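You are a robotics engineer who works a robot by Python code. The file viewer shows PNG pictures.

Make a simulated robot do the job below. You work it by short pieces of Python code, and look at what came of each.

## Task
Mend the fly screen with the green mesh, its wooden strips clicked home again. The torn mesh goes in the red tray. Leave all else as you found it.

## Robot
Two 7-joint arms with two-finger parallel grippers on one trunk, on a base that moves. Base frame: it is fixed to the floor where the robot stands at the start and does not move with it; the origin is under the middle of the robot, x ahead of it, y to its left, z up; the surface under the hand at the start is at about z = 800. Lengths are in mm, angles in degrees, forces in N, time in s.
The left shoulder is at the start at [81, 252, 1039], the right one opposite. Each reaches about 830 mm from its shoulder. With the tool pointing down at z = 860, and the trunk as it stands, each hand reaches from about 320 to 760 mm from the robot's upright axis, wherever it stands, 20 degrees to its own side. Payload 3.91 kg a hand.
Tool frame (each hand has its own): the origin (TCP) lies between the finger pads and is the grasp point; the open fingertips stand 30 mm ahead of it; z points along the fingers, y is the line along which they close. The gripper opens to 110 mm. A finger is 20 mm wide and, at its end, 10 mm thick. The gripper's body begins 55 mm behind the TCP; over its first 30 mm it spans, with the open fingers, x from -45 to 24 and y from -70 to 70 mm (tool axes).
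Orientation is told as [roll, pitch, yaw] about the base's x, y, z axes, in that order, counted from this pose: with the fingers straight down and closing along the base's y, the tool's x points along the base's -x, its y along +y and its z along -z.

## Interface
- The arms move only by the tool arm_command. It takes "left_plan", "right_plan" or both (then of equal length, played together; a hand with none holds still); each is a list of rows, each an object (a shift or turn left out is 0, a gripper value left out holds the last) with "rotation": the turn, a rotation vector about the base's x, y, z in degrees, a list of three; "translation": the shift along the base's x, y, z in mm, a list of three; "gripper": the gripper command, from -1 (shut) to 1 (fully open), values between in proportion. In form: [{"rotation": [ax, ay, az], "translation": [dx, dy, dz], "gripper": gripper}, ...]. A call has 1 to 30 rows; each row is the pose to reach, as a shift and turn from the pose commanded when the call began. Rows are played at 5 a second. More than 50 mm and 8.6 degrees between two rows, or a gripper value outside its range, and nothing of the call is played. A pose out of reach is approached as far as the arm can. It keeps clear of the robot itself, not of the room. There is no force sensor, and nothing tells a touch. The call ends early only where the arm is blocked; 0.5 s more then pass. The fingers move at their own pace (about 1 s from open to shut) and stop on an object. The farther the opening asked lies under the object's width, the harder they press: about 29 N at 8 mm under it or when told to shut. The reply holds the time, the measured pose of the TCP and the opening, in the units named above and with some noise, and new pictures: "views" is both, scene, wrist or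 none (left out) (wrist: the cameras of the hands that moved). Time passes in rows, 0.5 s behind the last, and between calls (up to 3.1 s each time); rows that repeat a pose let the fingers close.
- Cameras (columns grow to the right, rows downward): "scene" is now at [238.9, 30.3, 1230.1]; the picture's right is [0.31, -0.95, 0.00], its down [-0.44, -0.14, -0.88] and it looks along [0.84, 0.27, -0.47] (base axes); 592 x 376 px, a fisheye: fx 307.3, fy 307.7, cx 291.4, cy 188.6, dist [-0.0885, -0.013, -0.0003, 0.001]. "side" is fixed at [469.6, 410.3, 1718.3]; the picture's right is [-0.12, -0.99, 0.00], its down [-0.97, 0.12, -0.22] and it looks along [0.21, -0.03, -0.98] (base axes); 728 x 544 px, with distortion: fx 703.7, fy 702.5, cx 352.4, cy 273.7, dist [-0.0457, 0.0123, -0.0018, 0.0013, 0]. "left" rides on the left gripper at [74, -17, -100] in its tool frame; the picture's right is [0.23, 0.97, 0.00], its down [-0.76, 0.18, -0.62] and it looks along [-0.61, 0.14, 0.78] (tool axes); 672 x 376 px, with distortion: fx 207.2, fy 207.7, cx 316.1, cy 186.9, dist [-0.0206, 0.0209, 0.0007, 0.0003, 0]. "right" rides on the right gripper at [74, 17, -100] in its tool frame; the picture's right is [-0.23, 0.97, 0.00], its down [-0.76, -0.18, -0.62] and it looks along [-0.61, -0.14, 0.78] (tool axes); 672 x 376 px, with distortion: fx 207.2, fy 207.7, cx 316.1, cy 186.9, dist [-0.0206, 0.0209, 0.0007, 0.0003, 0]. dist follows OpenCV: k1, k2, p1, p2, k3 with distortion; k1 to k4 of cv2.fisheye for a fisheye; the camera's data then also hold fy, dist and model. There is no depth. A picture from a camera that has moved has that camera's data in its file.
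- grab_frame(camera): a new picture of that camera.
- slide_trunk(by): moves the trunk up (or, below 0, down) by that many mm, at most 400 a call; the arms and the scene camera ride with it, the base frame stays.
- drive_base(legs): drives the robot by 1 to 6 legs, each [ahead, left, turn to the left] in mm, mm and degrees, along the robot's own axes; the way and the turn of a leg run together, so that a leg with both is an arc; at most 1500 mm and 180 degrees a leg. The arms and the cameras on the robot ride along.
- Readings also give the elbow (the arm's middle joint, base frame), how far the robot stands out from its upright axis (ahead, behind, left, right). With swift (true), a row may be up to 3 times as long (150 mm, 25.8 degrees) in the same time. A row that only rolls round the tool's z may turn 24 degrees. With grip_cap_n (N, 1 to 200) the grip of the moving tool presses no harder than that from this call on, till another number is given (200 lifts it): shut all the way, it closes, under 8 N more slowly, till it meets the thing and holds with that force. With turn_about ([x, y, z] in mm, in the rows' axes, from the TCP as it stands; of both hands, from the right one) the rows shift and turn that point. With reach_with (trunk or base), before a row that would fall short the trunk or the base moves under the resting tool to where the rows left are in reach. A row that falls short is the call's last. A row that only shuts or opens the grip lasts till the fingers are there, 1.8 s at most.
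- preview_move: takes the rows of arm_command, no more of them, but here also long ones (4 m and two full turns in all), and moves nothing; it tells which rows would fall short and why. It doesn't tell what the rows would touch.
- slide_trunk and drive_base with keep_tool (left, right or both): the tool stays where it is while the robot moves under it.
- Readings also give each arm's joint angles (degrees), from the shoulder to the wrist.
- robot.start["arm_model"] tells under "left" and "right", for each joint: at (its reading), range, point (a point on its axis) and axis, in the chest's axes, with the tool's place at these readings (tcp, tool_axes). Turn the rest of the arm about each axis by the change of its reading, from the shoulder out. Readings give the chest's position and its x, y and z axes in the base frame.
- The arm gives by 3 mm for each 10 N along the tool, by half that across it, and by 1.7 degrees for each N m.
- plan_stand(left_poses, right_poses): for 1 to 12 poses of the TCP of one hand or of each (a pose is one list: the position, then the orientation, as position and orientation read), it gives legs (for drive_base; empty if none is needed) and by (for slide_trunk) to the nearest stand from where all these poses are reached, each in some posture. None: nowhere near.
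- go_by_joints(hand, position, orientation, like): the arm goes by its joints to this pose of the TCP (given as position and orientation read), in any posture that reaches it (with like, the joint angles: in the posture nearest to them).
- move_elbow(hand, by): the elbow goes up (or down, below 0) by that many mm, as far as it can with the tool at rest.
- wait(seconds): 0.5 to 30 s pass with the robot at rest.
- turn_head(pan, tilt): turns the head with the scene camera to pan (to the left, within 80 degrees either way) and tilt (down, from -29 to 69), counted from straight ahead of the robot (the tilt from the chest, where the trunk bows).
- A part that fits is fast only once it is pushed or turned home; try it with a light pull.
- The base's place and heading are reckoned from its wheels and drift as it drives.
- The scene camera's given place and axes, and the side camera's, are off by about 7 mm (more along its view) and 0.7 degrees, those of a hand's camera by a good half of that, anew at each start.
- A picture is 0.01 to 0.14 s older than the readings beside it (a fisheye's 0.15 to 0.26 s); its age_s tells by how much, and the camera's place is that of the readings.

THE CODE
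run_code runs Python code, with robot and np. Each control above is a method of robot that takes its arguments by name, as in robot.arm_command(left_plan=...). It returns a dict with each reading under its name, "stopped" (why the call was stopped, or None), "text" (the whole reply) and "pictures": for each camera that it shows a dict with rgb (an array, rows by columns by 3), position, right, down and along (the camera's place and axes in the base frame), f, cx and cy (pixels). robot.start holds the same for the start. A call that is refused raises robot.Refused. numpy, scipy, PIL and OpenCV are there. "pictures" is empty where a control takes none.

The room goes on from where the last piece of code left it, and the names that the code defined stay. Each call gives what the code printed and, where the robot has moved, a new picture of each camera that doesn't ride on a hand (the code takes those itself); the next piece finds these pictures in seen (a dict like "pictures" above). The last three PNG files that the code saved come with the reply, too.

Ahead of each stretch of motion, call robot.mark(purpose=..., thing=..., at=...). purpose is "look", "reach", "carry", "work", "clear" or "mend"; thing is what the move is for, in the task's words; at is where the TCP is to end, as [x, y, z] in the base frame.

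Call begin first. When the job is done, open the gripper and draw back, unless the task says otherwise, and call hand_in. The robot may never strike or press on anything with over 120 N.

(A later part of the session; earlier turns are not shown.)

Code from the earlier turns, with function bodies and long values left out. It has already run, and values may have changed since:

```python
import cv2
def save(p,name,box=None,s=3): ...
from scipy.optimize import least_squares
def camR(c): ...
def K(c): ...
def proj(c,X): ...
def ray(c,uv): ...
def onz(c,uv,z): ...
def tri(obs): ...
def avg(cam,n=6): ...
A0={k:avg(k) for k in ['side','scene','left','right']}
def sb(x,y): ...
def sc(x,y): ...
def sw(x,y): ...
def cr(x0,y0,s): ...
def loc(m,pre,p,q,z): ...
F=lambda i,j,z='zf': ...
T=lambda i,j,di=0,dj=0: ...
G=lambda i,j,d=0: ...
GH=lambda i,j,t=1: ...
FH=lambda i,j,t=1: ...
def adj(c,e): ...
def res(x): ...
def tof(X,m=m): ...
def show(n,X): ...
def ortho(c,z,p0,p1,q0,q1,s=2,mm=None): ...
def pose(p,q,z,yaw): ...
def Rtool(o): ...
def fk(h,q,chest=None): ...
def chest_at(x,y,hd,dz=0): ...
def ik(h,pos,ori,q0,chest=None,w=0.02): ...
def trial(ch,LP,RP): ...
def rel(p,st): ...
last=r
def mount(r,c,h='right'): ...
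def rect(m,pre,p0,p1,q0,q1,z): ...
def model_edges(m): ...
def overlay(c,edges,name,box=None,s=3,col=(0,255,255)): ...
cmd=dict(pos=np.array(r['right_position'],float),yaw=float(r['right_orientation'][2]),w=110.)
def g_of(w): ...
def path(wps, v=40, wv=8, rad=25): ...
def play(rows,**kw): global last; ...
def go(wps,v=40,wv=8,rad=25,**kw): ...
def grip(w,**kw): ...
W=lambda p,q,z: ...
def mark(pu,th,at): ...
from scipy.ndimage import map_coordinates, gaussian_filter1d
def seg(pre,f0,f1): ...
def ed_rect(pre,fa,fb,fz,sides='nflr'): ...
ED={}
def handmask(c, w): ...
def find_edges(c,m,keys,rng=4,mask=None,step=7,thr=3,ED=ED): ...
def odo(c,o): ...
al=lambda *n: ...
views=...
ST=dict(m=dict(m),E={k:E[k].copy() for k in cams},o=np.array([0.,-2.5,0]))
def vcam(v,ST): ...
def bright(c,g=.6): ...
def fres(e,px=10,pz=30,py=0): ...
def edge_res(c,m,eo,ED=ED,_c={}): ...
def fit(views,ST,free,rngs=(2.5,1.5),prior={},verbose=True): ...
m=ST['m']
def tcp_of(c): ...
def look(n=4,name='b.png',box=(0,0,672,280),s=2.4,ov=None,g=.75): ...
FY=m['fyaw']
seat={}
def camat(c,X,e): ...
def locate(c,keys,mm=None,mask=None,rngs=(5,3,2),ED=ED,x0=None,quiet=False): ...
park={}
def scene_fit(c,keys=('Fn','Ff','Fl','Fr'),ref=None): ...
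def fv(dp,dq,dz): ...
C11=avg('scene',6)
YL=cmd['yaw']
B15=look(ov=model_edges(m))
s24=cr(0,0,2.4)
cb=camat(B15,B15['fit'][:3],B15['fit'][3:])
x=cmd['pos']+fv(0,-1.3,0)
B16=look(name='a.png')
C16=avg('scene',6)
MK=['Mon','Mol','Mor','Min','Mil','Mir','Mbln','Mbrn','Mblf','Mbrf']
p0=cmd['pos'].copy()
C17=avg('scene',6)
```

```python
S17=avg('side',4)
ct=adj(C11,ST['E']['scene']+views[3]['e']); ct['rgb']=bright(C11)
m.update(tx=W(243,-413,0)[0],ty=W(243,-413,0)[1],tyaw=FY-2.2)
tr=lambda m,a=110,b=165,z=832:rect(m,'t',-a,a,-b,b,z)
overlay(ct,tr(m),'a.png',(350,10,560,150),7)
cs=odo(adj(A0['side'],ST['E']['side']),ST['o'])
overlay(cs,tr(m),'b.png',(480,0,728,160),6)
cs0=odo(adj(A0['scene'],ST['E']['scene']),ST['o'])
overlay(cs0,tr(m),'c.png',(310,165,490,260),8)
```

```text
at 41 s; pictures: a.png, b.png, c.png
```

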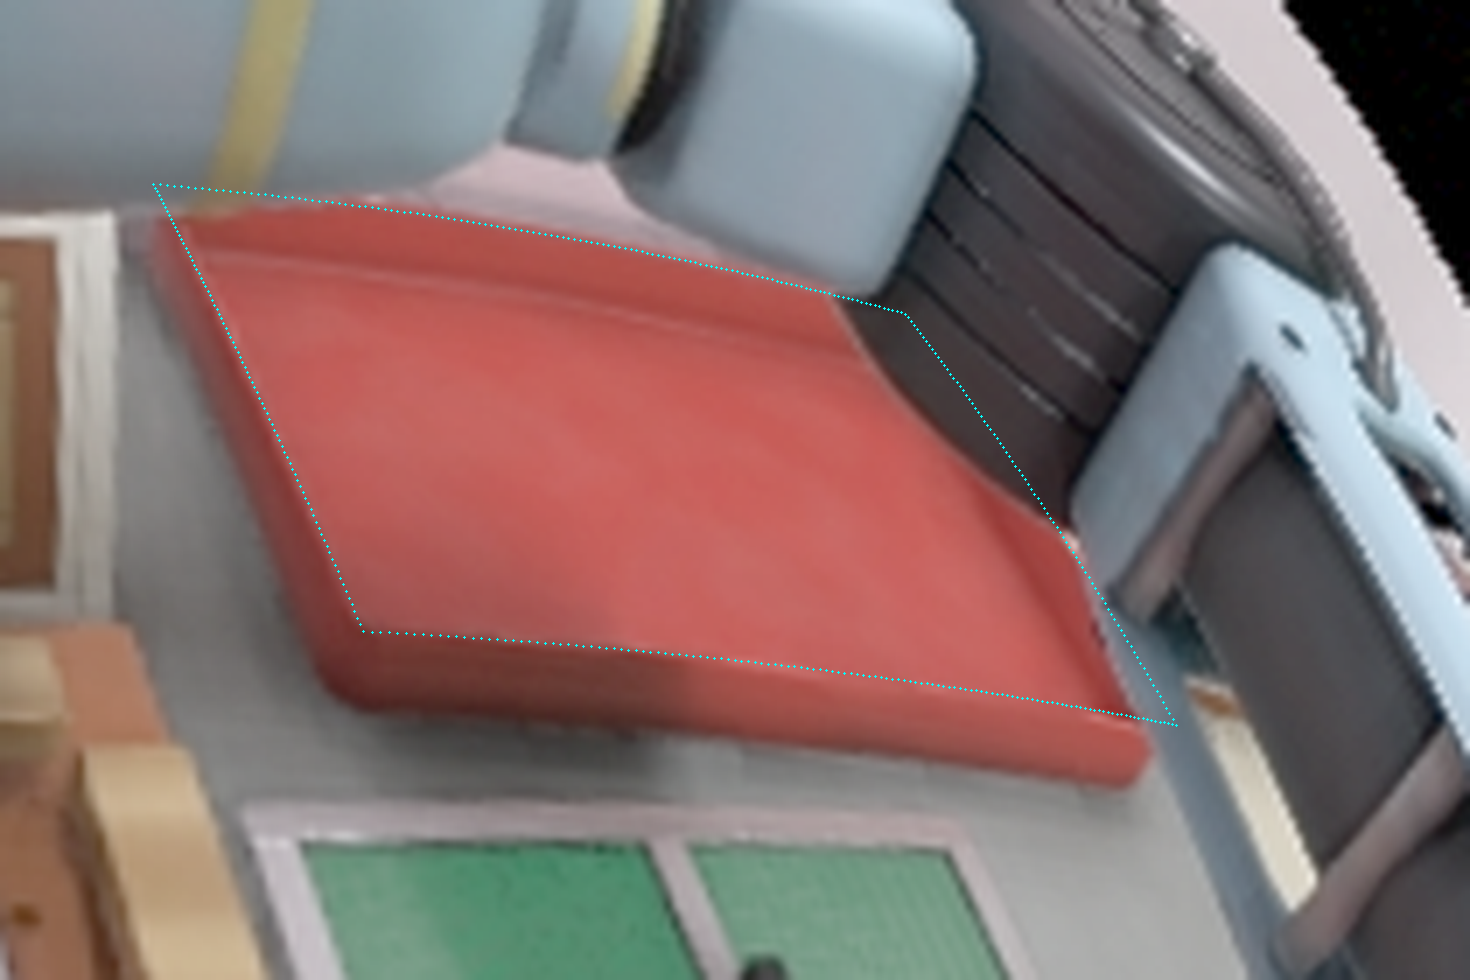

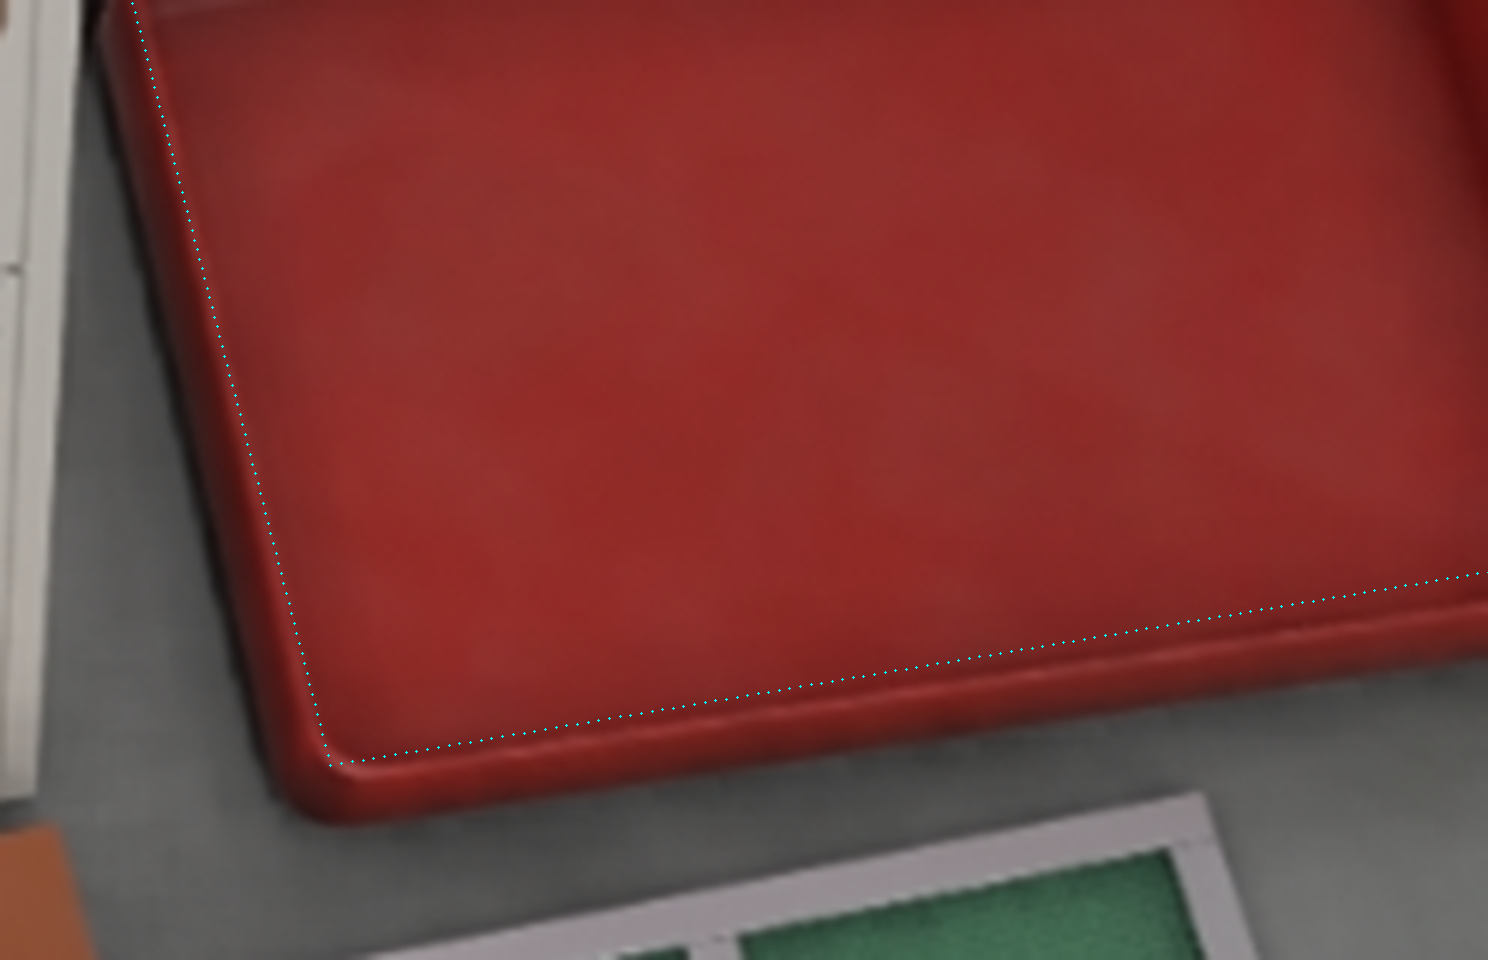

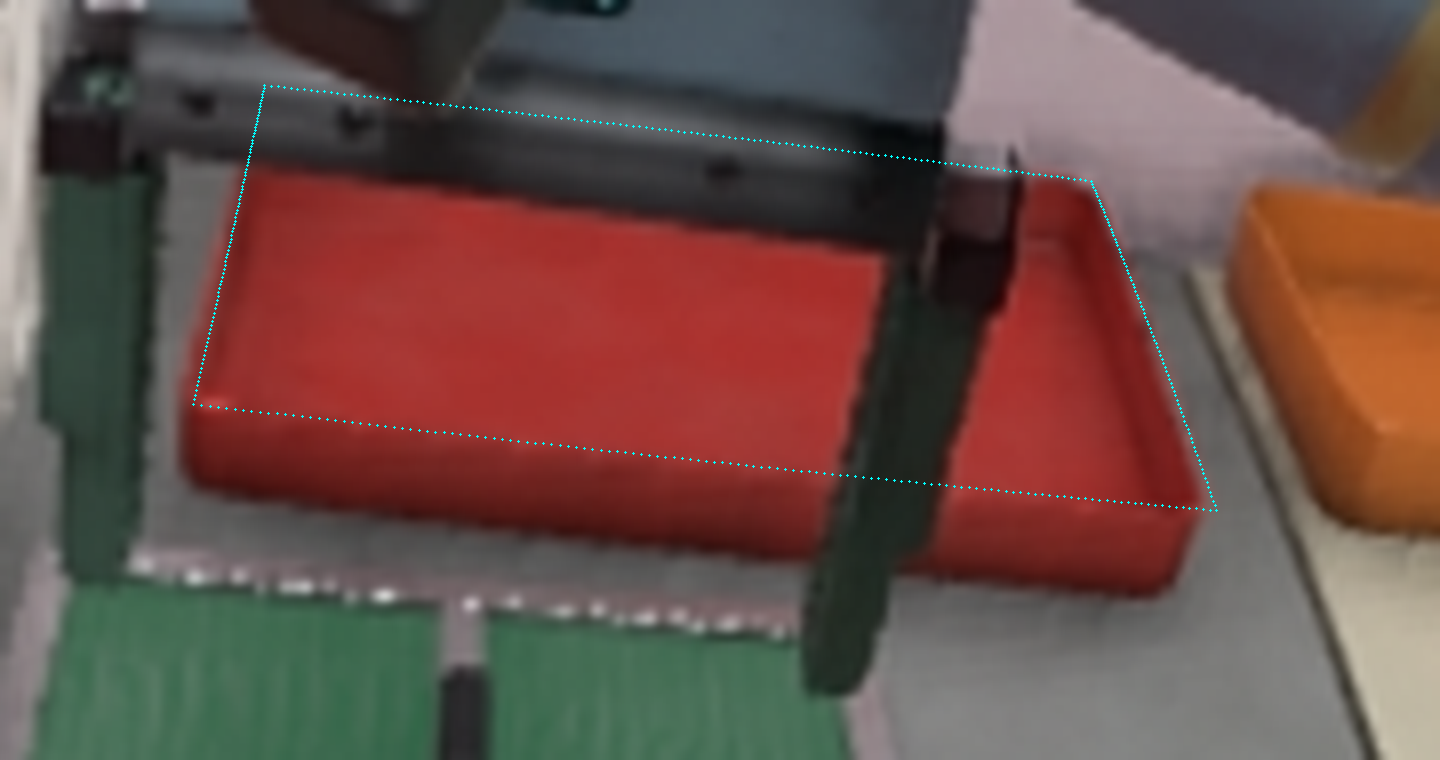

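```python
YT=FY-2.7
go([(W(10,-150,915),FY,0),(W(60,-365,912),FY-1,0),(W(238,-411,905),YT,0),(W(238,-411,841.5),YT,0)],v=45,rad=45)
B18=look()
```

```text
t 45.2 cmd [ 238.  -411.   841.5] meas-cmd [ 1.9  2.1 -1.2] ori [-0.1, 0.2, 3.0] yaw 3.13 w 11.4 stopped None
cam tcp [ 240.79 -409.93  841.38] -cmd [ 2.67  1.35 -0.12] ori [-0.1   0.19  2.95]
at 45 s; pictures: scene, side, b.png
```

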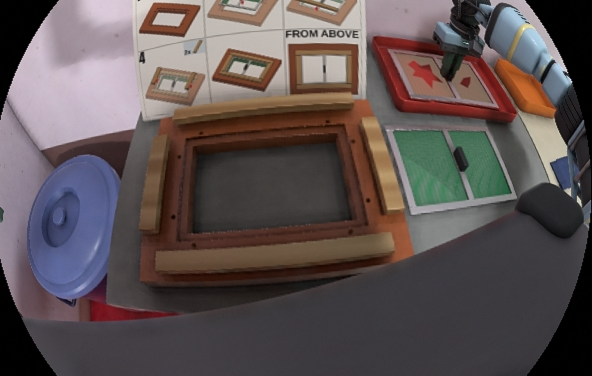

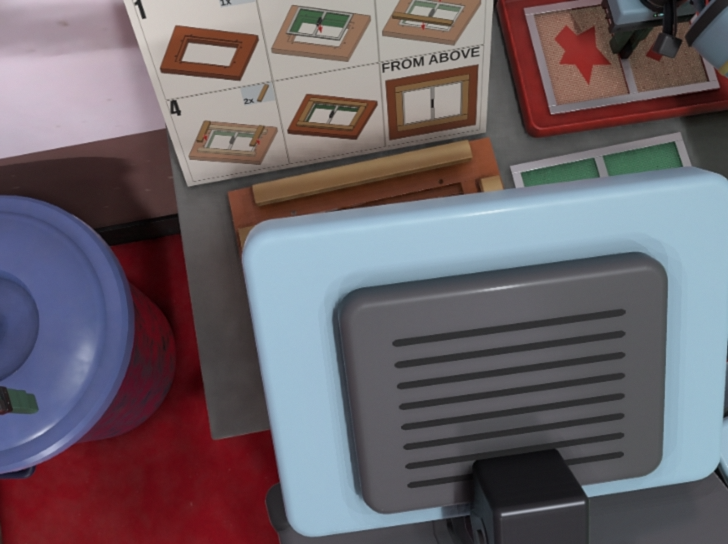

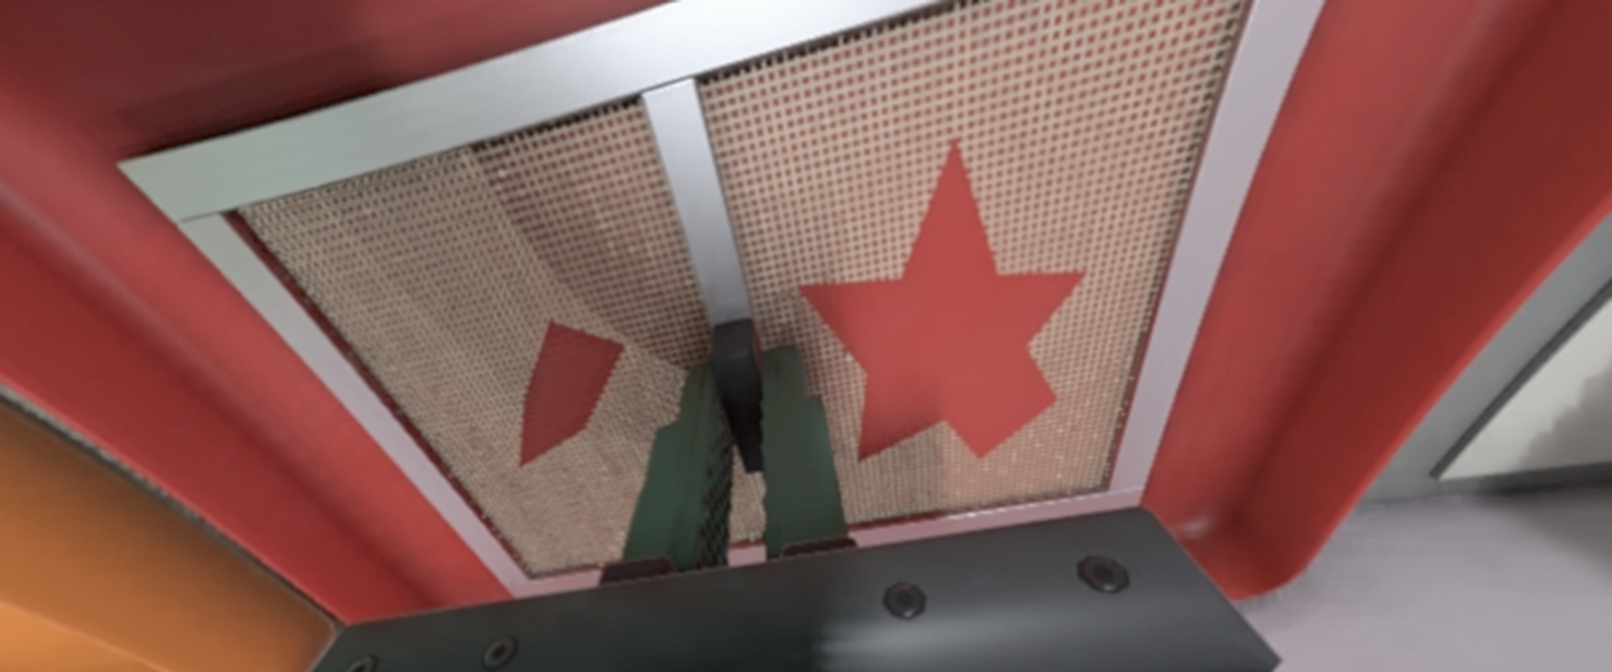

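```python
C18=avg('scene',10)
mark('clear','torn mesh',W(240,-411,880))
grip(36)
B19=look(name='a.png')
gp,gq,_=tof(np.array([m['gx'],m['gy'],0]))[0]; print(gp,gq)
GY=m['gyaw']
mark('reach','green mesh',W(gp,gq,837.5))
go([(W(238,-411,888),YT,36),(W(gp-2.3,gq-1,885),GY,36),(W(gp-2.3,gq-1,838.3),GY,36)],v=45,rad=22)
B20=look(ov=model_edges(m))
GK=['Gon','Gol','Gor','Gin','Gil','Gir','Gbln','Gbrn','Gblf','Gbrf']
locate(B20,GK)
save(bright(C18)[85:300,130:420],'c.png',None,5)
```

```text
t 46.0 cmd [ 238.  -411.   841.5] meas-cmd [ 1.8  2.  -1.3] ori [-0.1, 0.0, 2.9] yaw 3.13 w 36.3 stopped None
cam tcp [ 240.69 -410.14  841.3 ] -cmd [ 2.59  1.13 -0.2 ] ori [-0.09  0.18  2.92]
15.623952058638586 -328.8198291559405
t 48.6 cmd [  13.3 -329.8  838.3] meas-cmd [-0.4  0.6 -3.1] ori [-0.2, 0.2, 5.3] yaw 5.3 w 36.3 stopped None
cam tcp [  14.1  -330.53  835.05] -cmd [ 0.85 -0.63 -3.25] ori [-0.29  0.26  5.4 ]
true [  15.75 -329.28  836.24] ori [-0.22  0.33  5.33] sd [0.1  0.16 0.1 ] | read [  14.1  -330.53  835.05] Gon:-0.8 Gol:-0.1 Gor:-0.1 Gin:0.2 Gil:0.2 Gir:-0.0 Gbln:-0.2 Gbrn:0.9 Gblf:0.2 Gbrf:-0.3
at 49 s; pictures: scene, side, a.png, b.png, c.png
```

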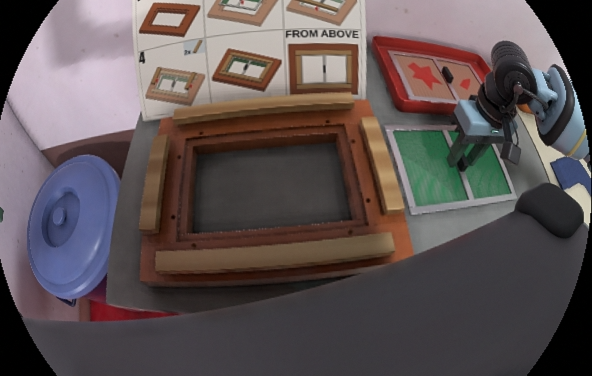

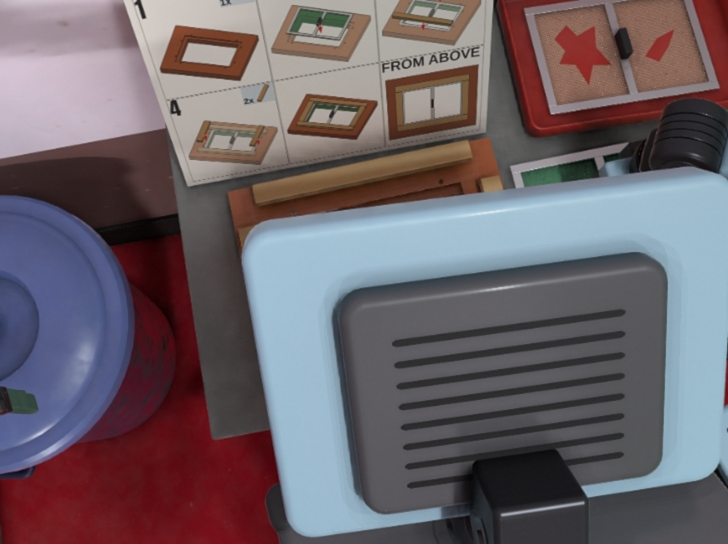

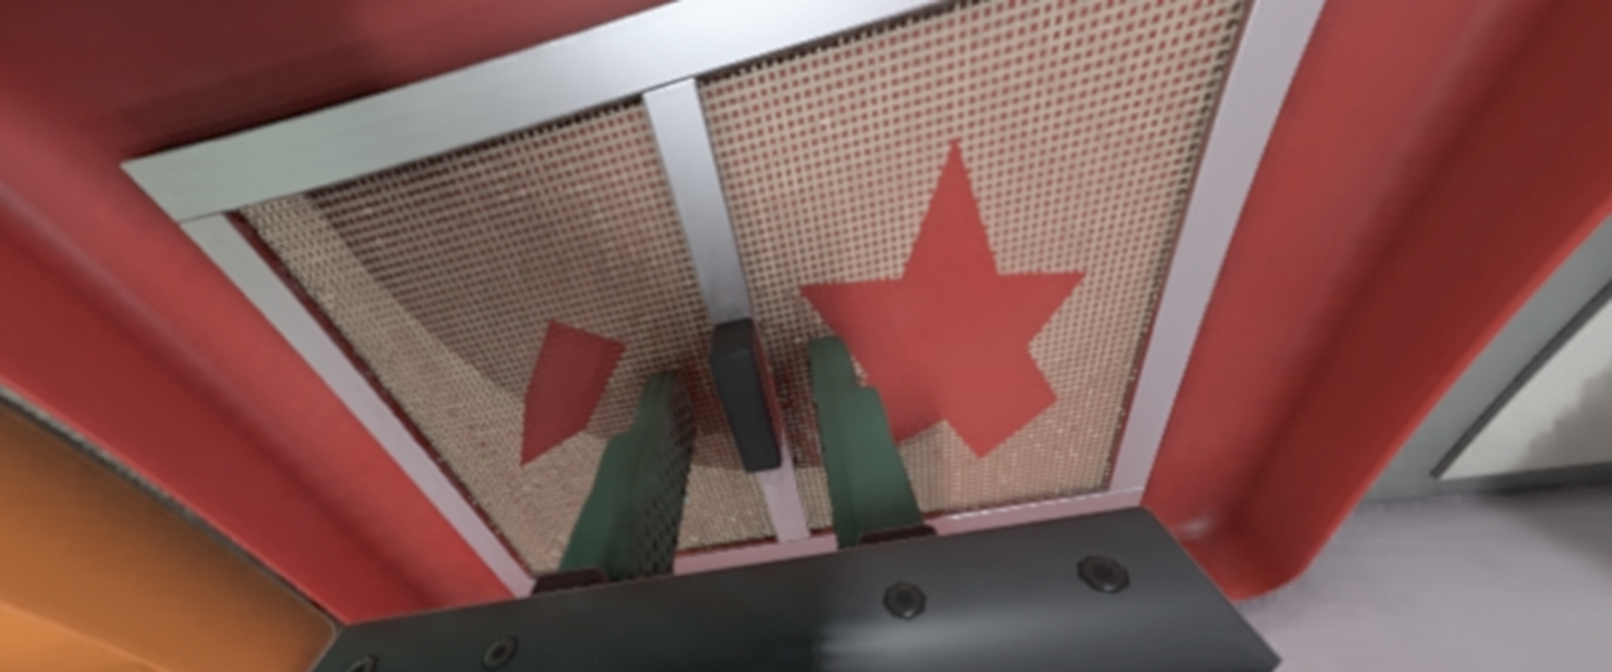

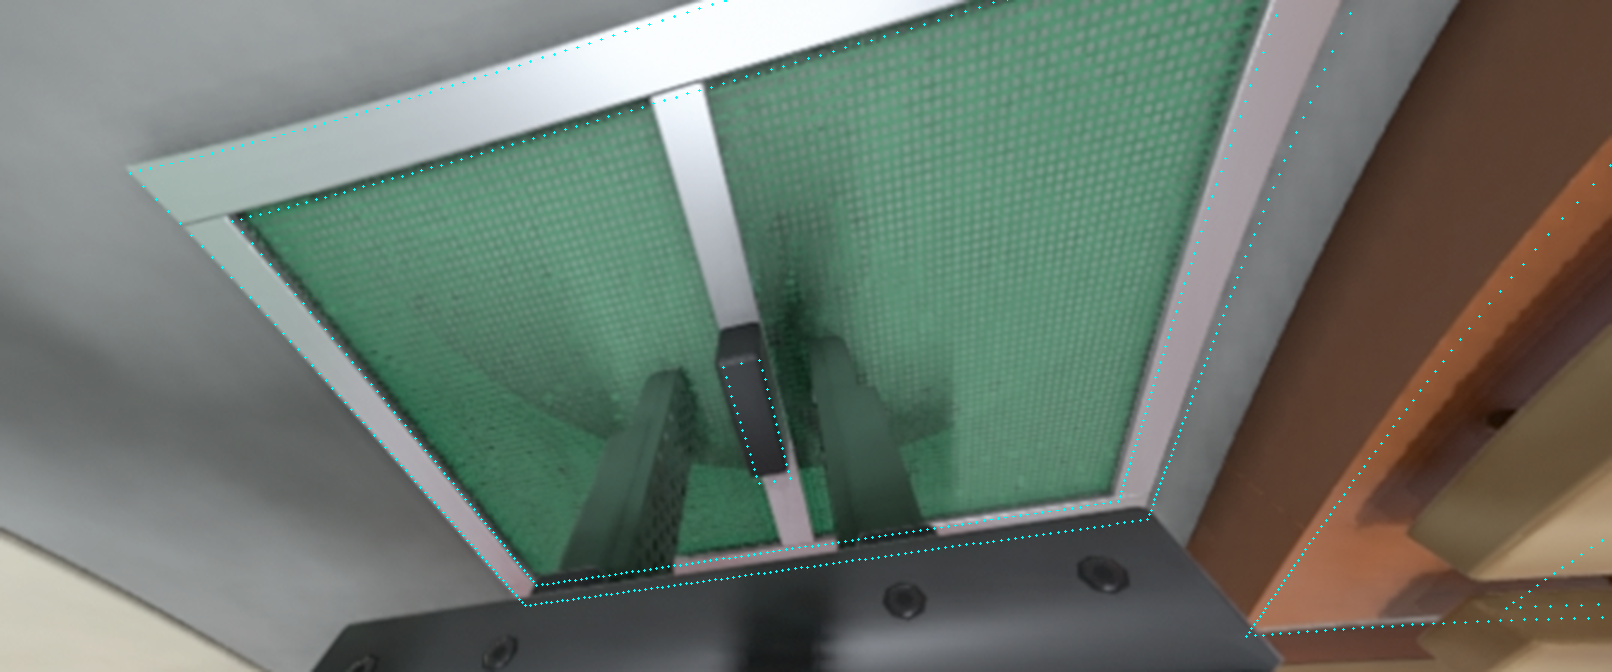

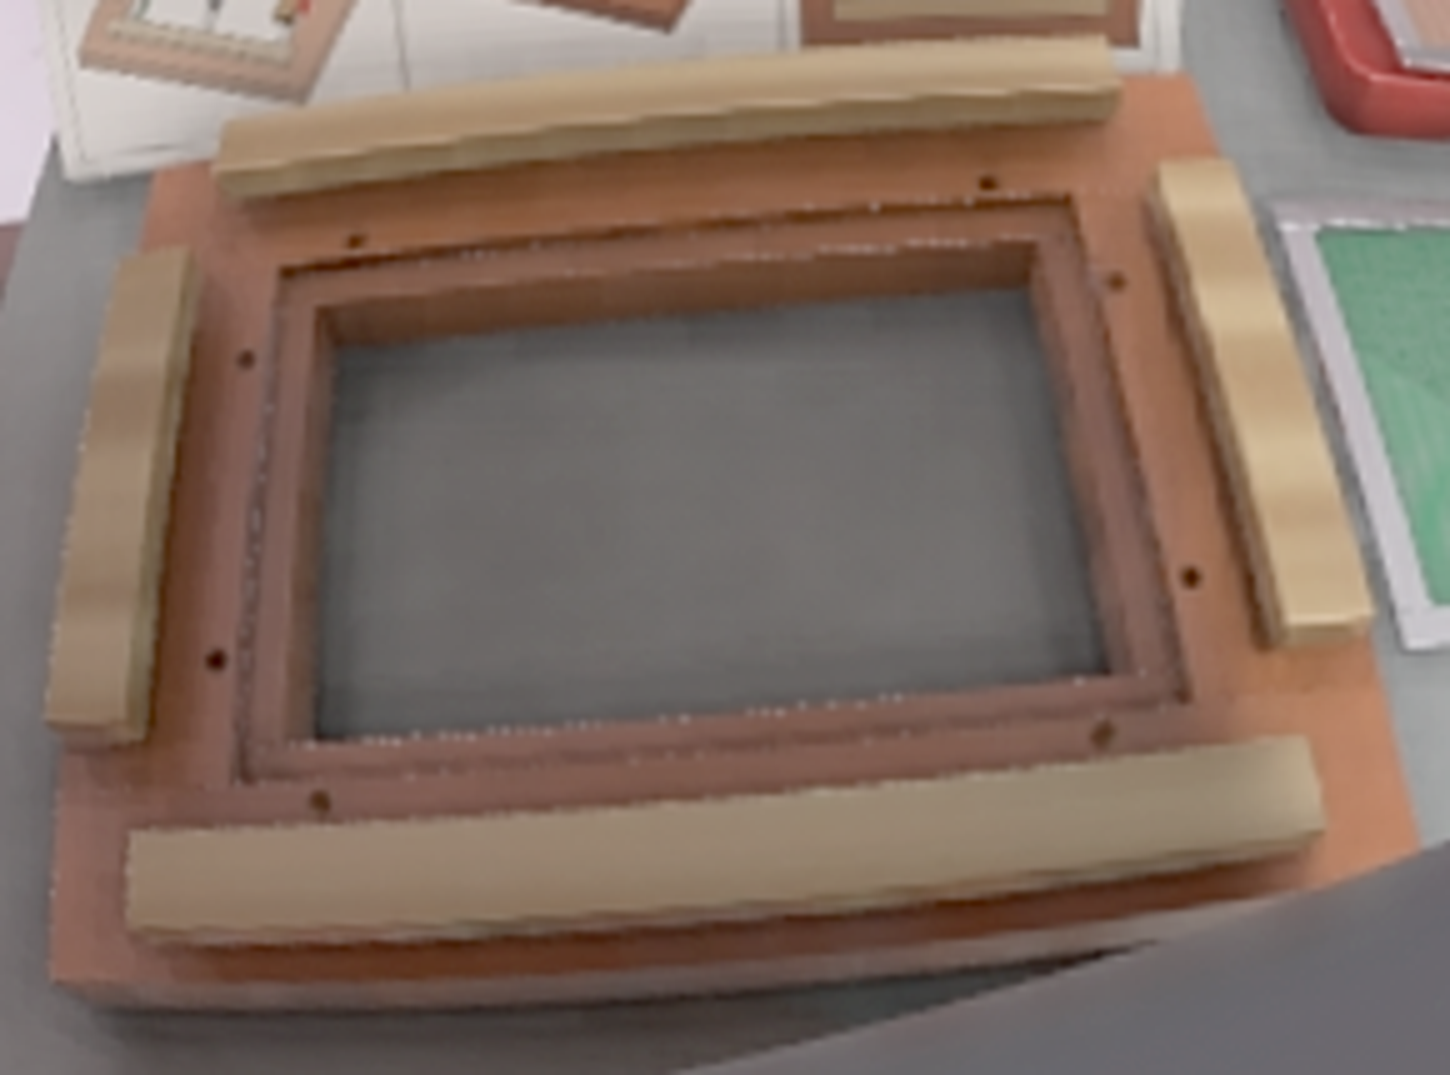

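```python
x=cmd['pos']+fv(0,.4,.6)
play([np.r_[x,GY,24],np.r_[x,GY,0],np.r_[x,GY,0]])
B21=look(name='a.png'); locate(B21,GK)
assert 9<last['right_width']<13
mark('carry','green mesh',W(0,0,864))
sm=tof(seat['M']['pos'])[0]
go([(W(13.3,-329.4,918),GY,0),(W(sm[0],sm[1],915),FY,0),(W(sm[0],sm[1],875),FY,0)],v=42,rad=22)
B22=look(n=6); C22=avg('scene',6)
save(bright(C22)[85:300,130:420],'c.png',None,5)
```

```text
t 49.8 cmd [  13.3 -329.4  838.9] meas-cmd [ 1.9 -0.2 -2.5] ori [-0.3, 0.2, 5.4] yaw 5.3 w 10.9 stopped None
cam tcp [  15.6  -328.79  835.42] -cmd [ 2.2   0.86 -3.48] ori [-0.19  0.19  5.39]
true [  16.51 -327.87  836.96] ori [-0.16  0.29  5.23] sd [0.1 0.2 0.1] | read [  15.6  -328.79  835.42] Gon:-0.9 Gol:-0.2 Gor:-0.1 Gin:0.3 Gil:0.2 Gir:-0.1 Gbln:-0.4 Gbrn:0.7
t 53.2 cmd [ -2.2  -2.3 875. ] meas-cmd [ 0.9  1.8 -4.1] ori [0.2, 0.1, 5.8] yaw 5.83 w 10.9 stopped None
cam tcp [  0.67  -1.84 872.78] -cmd [ 2.79  0.77 -2.22] ori [0.16 0.13 5.87]
at 53 s; pictures: scene, side, a.png, b.png, c.png
```

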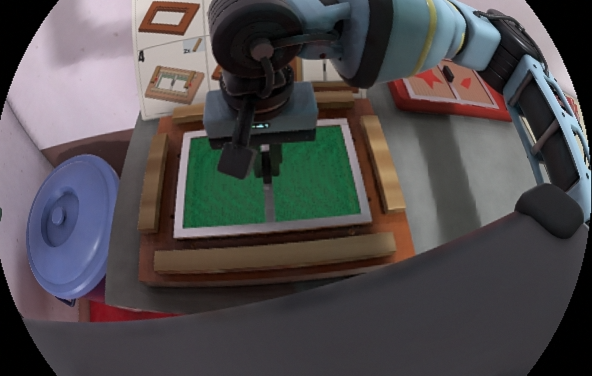

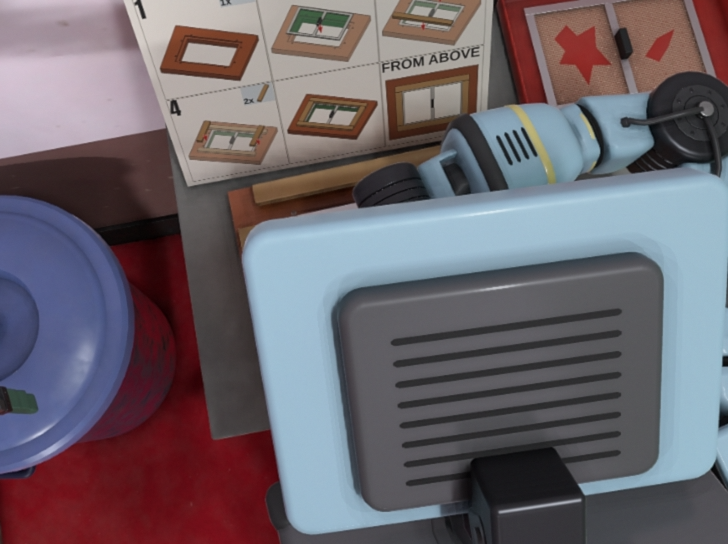

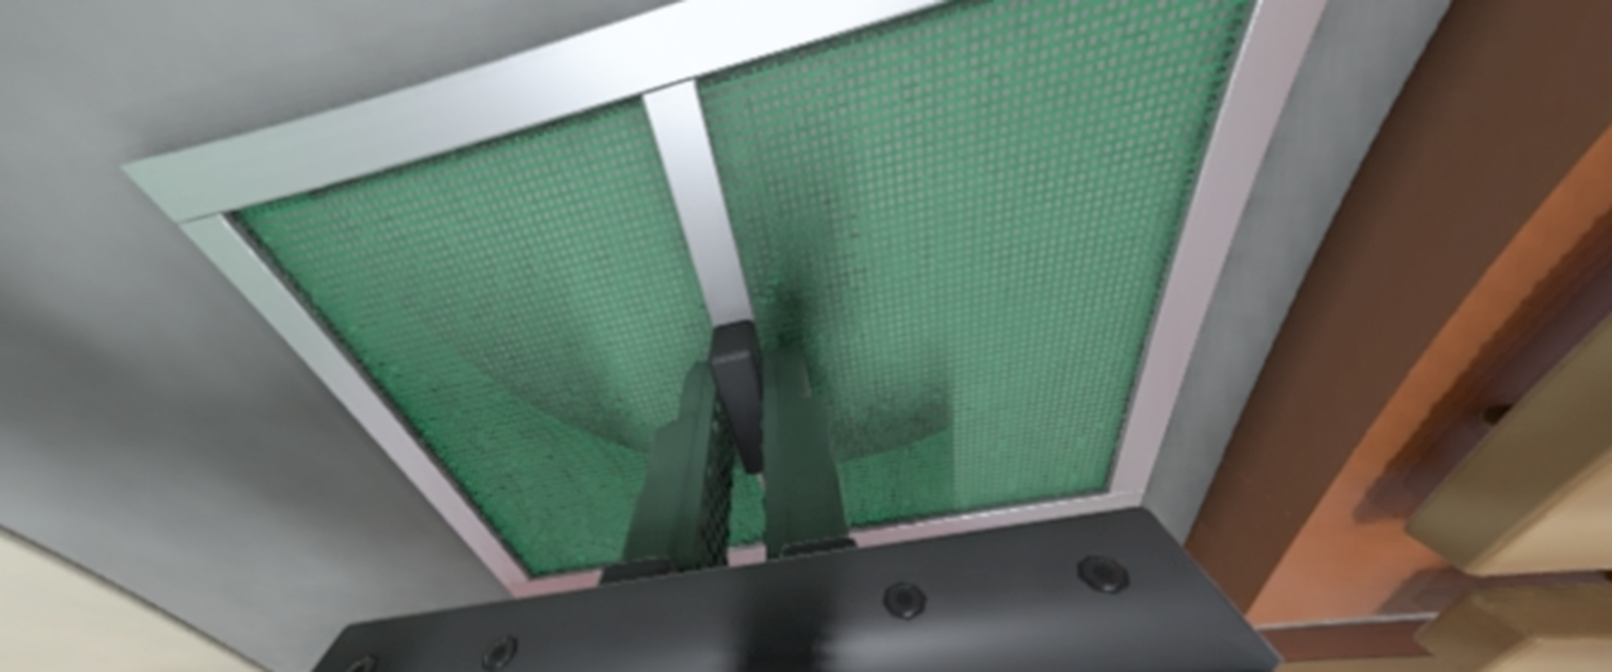

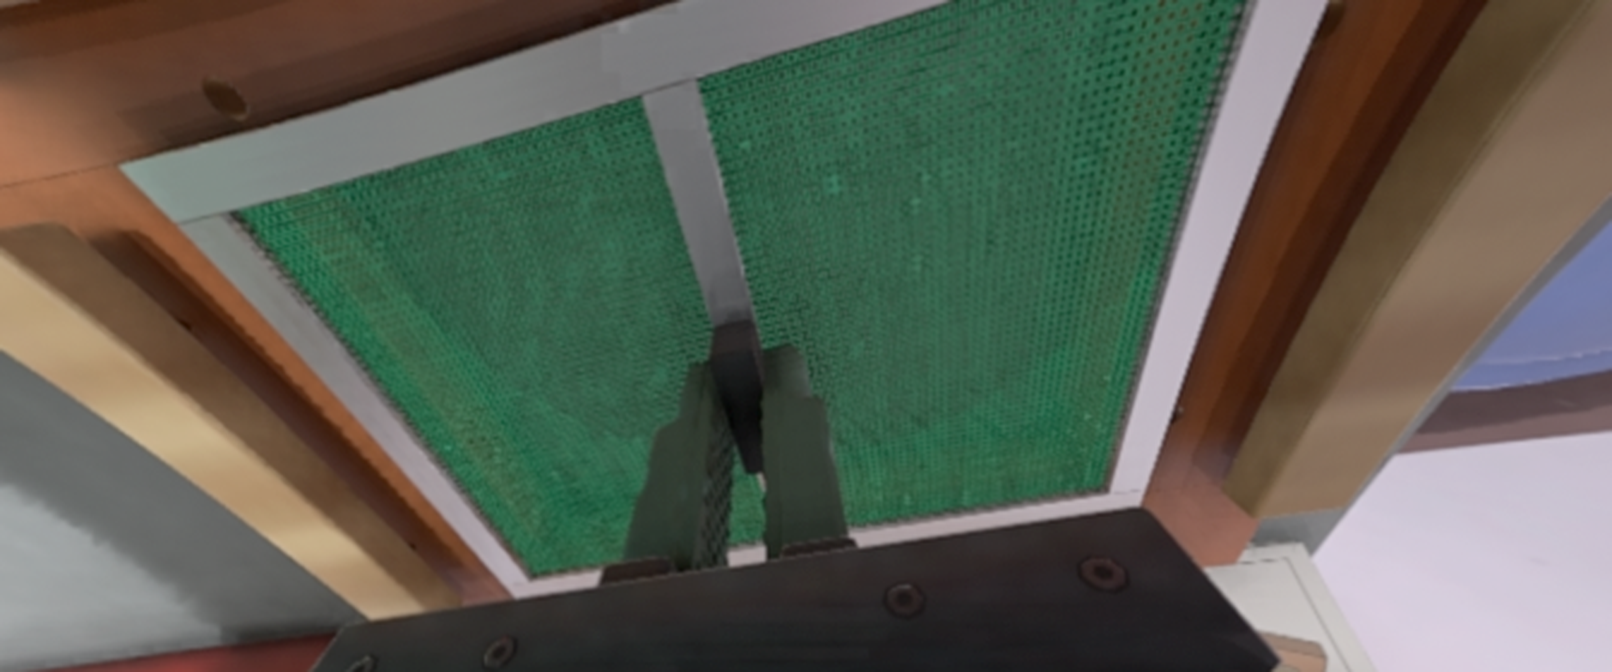

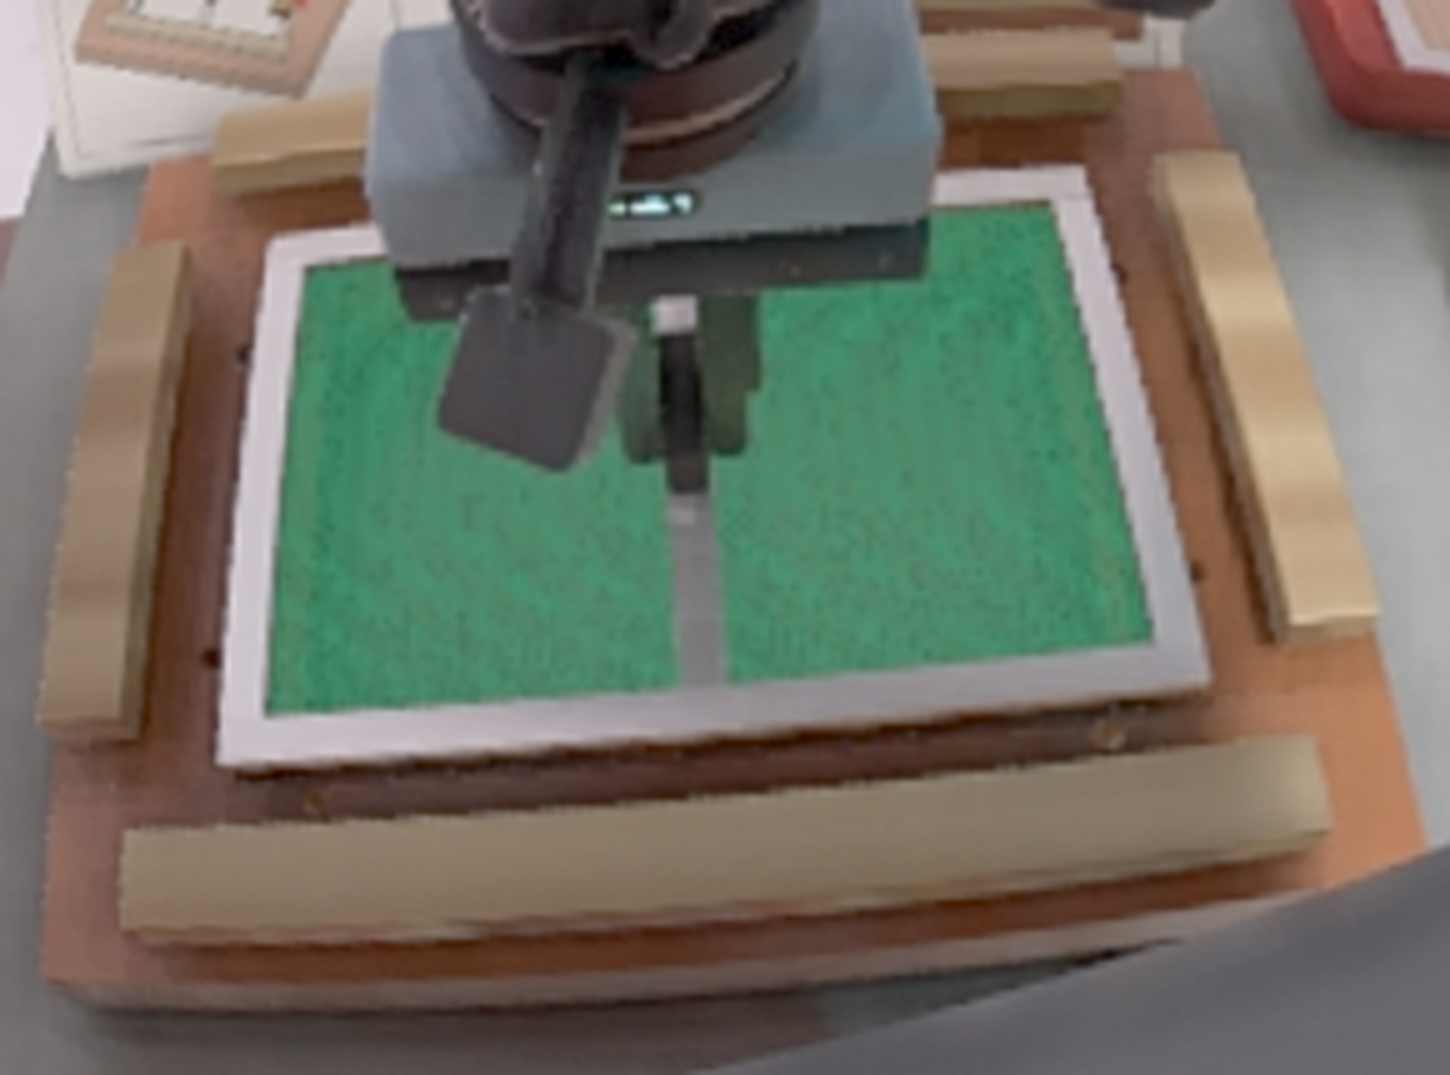

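```python
def fitcam(c): return camat(c,c['fit'][:3],c['fit'][3:])
def learn(name,c,a,b,z,cam=None,rng=2.5):
    cc=cam or fitcam(c); cc=dict(cc); cc['rgb']=bright(c,.75)
    X=onz(cc,[a,b],z)
    for r_ in (rng,1.5):
        ED[name]=lambda m,X=X:X
        eo=find_edges(cc,m,[name],r_,step=3)
        P_=onz(cc,[e[2] for e in eo],z); d=X[1]-X[0]; Ln=np.linalg.norm(d); d/=Ln; n=np.array([-d[1],d[0],0])
        t=(P_-X[0])@d/Ln; s=(P_-X[0])@n
        k=least_squares(lambda k:k[0]*(1-t)+k[1]*t-s,[0,0],loss='cauchy',f_scale=.25).x
        X=X+np.outer(k,n)
    ED[name]=lambda m,X=X:X
    print(name,len(eo),tof(X).round(1).tolist(),'rms',np.median(np.abs(k[0]*(1-t)+k[1]*t-s)).round(2))
learn('Rpo',B16,s24(20,418),s24(330,610),855)
learn('Lpi',B16,s24(1530,12),s24(1252,500),841.5)
learn('Lpo',B16,s24(1600,290),s24(1385,520),855)
learn('Lpe',B16,s24(1282,540),s24(1372,529),855)
learn('seamR',B16,s24(10,176),s24(95,160),m['zf'])
learn('Lpe2',B16,s24(1247,513),s24(1272,538),848)
def hole(c,uv,r=9):
    # centre of a hole by an ellipse on its outline
    img=bright(c,.75).astype(float); u=np.array(uv,float)
    for it in range(3):
        pts=[]
        for a in np.linspace(0,2*np.pi,36,endpoint=False):
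            ss=np.arange(0,r+3,.25); G_=u+np.outer(ss,[np.cos(a),np.sin(a)])
            pr=map_coordinates(img[...,0],[G_[:,1],G_[:,0]],order=1,mode='nearest'); g=gaussian_filter1d(pr,2,order=1); i=np.argmax(g[2:])+2
            pts.append(G_[i])
        el=cv2.fitEllipse(np.array(pts,np.float32)); u=np.array(el[0])
    return u
h16=hole(B16,s24(180,95),11); h22=hole(B22,s24(226,99),11); H16=onz(fitcam(B16),[h16],m['zf'])[0]; print(h16,h22,tof(H16))
def locate2(c,keys,pts=(),x0=None,rngs=(5,2.5,1.5),mask=None,mm=None,sdo=.12):
    mm=mm or m; mask=handmask(c,c['w']) if mask is None else mask
    xp=np.r_[c['X'],c['ori']]; x=xp.copy() if x0 is None else x0
    cb=dict(c); cb['rgb']=bright(c,.75)
    for rng in rngs:
        eo=find_edges(camat(cb,x[:3],x[3:]),mm,keys,rng,mask,step=5)
        def f(x):
            cc=camat(c,x[:3],x[3:]); e=edge_res(cc,mm,eo)
            return np.concatenate([np.sign(e)*np.sqrt(np.log1p((e/.5)**2))*.5,(x-xp)/[2,2,2,sdo,sdo,sdo]]+[(proj(cc,X)[0]-uv)/.35 for X,uv in pts])
        o=least_squares(f,x); x=o.x
    cc=camat(c,x[:3],x[3:]); e=edge_res(cc,mm,eo); ks=np.array([a[0] for a in eo])
    print('true',tof(x[:3],mm)[0].round(2),'ori',x[3:].round(2),'sd',np.sqrt(np.diag(np.linalg.inv(o.jac.T@o.jac))).round(2),'| read',tof(c['X'],mm)[0].round(2),' '.join(f'{k}:{np.median(e[ks==k]):.1f}' for k in keys if (ks==k).sum()>2),[(proj(cc,X)[0]-uv).round(1) for X,uv in pts])
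    c['fit']=x; return x
locate2(B22,['Rpo','Lpi','Lpo','Lpe','seamR'],[(H16,h22)])
cb=fitcam(B22); cb['rgb']=bright(B22); overlay(cb,[ED[k](m) for k in ['Rpo','Lpi','Lpo','Lpe','seamR']],'b.png',(0,0,672,280),2.4)
def mesh_in(c,keys=('Mon','Mol','Mor','Min','Mil','Mir','Mbln','Mbrn'),dz0=0):
    cc=fitcam(c); cc['rgb']=bright(c,.75); x=np.r_[c['fit'][:2],FY,c['fit'][2]-32.5]
    mk=lambda x:{**m,'mx':x[0],'my':x[1],'myaw':x[2],'zm':x[3]}
    for rng in(4,2,1.5):
        eo=find_edges(cc,mk(x),list(keys),rng,handmask(c,c['w']))
        x=least_squares(lambda x:edge_res(cc,mk(x),eo),x,loss='cauchy',f_scale=.5).x
    print('mesh',tof(np.r_[x[:2],x[3]])[0].round(2),'yaw',round(x[2]-FY,2)); return x
mesh_in(B16); mesh_in(B22)
```

```text
Rpo 44 [[-42.8, -174.4, 855.0], [45.8, -174.9, 855.0]] rms 0.03
Lpi 68 [[-43.9, 149.0, 841.5], [75.4, 148.8, 841.5]] rms 0.04
Lpo 39 [[6.4, 174.1, 855.0], [75.2, 174.3, 855.0]] rms 0.09
Lpe 11 [[78.9, 150.8, 855.0], [79.9, 172.9, 855.0]] rms 0.11
seamR 11 [[-86.9, -147.9, 831.4], [-85.7, -128.2, 831.4]] rms 0.12
Lpe2 5 [[73.6, 143.9, 848.0], [87.8, 156.1, 848.0]] rms 0.01
[74.57 39.63] [92.74 40.26] [[ -92.07 -100.01  831.39]]
true [ -0.09  -0.38 873.38] ori [0.12 0.05 5.83] sd [0.17 0.24 0.08 0.06 0.08 0.06] | read [  0.67  -1.84 872.78] Rpo:0.1 Lpi:0.1 Lpo:-0.3 Lpe:-0.2 seamR:-0.5 [array([ 0.3, -0.1])]
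mesh [ -0.2   -0.54 831.34] yaw -0.03
mesh [ -0.16  -0.64 841.03] yaw 0.01
at 53 s; pictures: b.png
```

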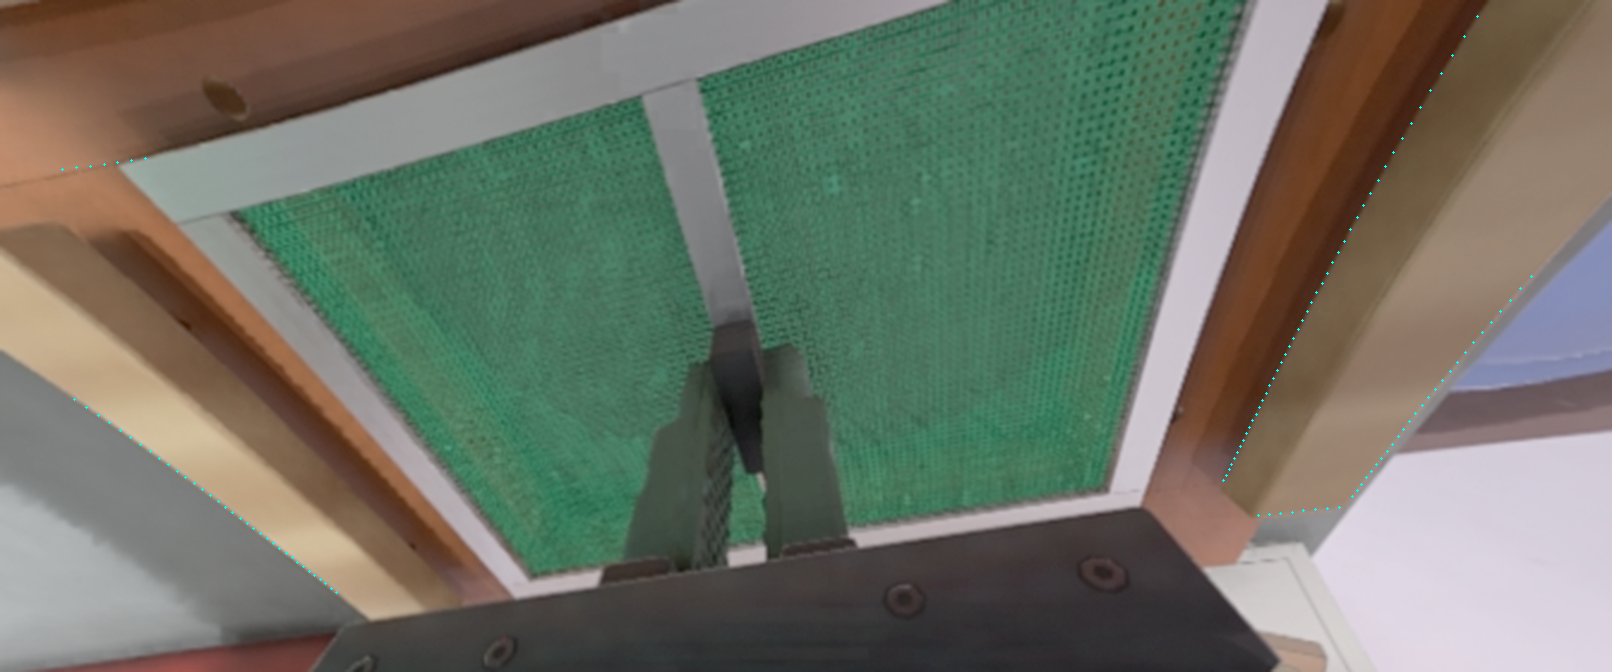

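```python
p0=cmd['pos'].copy()
play([np.r_[p0+fv(0,.1,-z),cmd['yaw'],0] for z in (2.5,5,7.5,9.8,11.2)])
B23=look(n=6); 
locate2(B23,['Rpo','Lpi','Lpo','Lpe','seamR'],[(H16,hole(B23,h16,11))]); mesh_in(B23)
C23=avg('scene',6); scene_fit(C23)
save(bright(C23)[85:300,130:420],'c.png',None,5)
```

```text
t 54.4 cmd [ -2.2  -2.2 863.8] meas-cmd [0.8 0.8 4.1] ori [0.1, 0.1, 5.8] yaw 5.83 w 10.9 stopped None
cam tcp [  0.1   -1.34 868.09] -cmd [2.18 1.12 4.29] ori [0.14 0.21 5.86]
true [ -0.76  -0.71 869.6 ] ori [0.02 0.16 5.83] sd [0.17 0.24 0.07 0.06 0.08 0.07] | read [  0.1   -1.34 868.09] Rpo:0.2 Lpi:0.1 Lpo:-0.2 Lpe:-0.2 seamR:0.0 [array([ 0.2, -0.2])]
mesh [ -0.9   -1.62 837.38] yaw 0.06
frame shift [0.75 0.68 0.1 ] green [] [ 458.   308.3 1177.7]
at 54 s; pictures: scene, side, b.png, c.png
```

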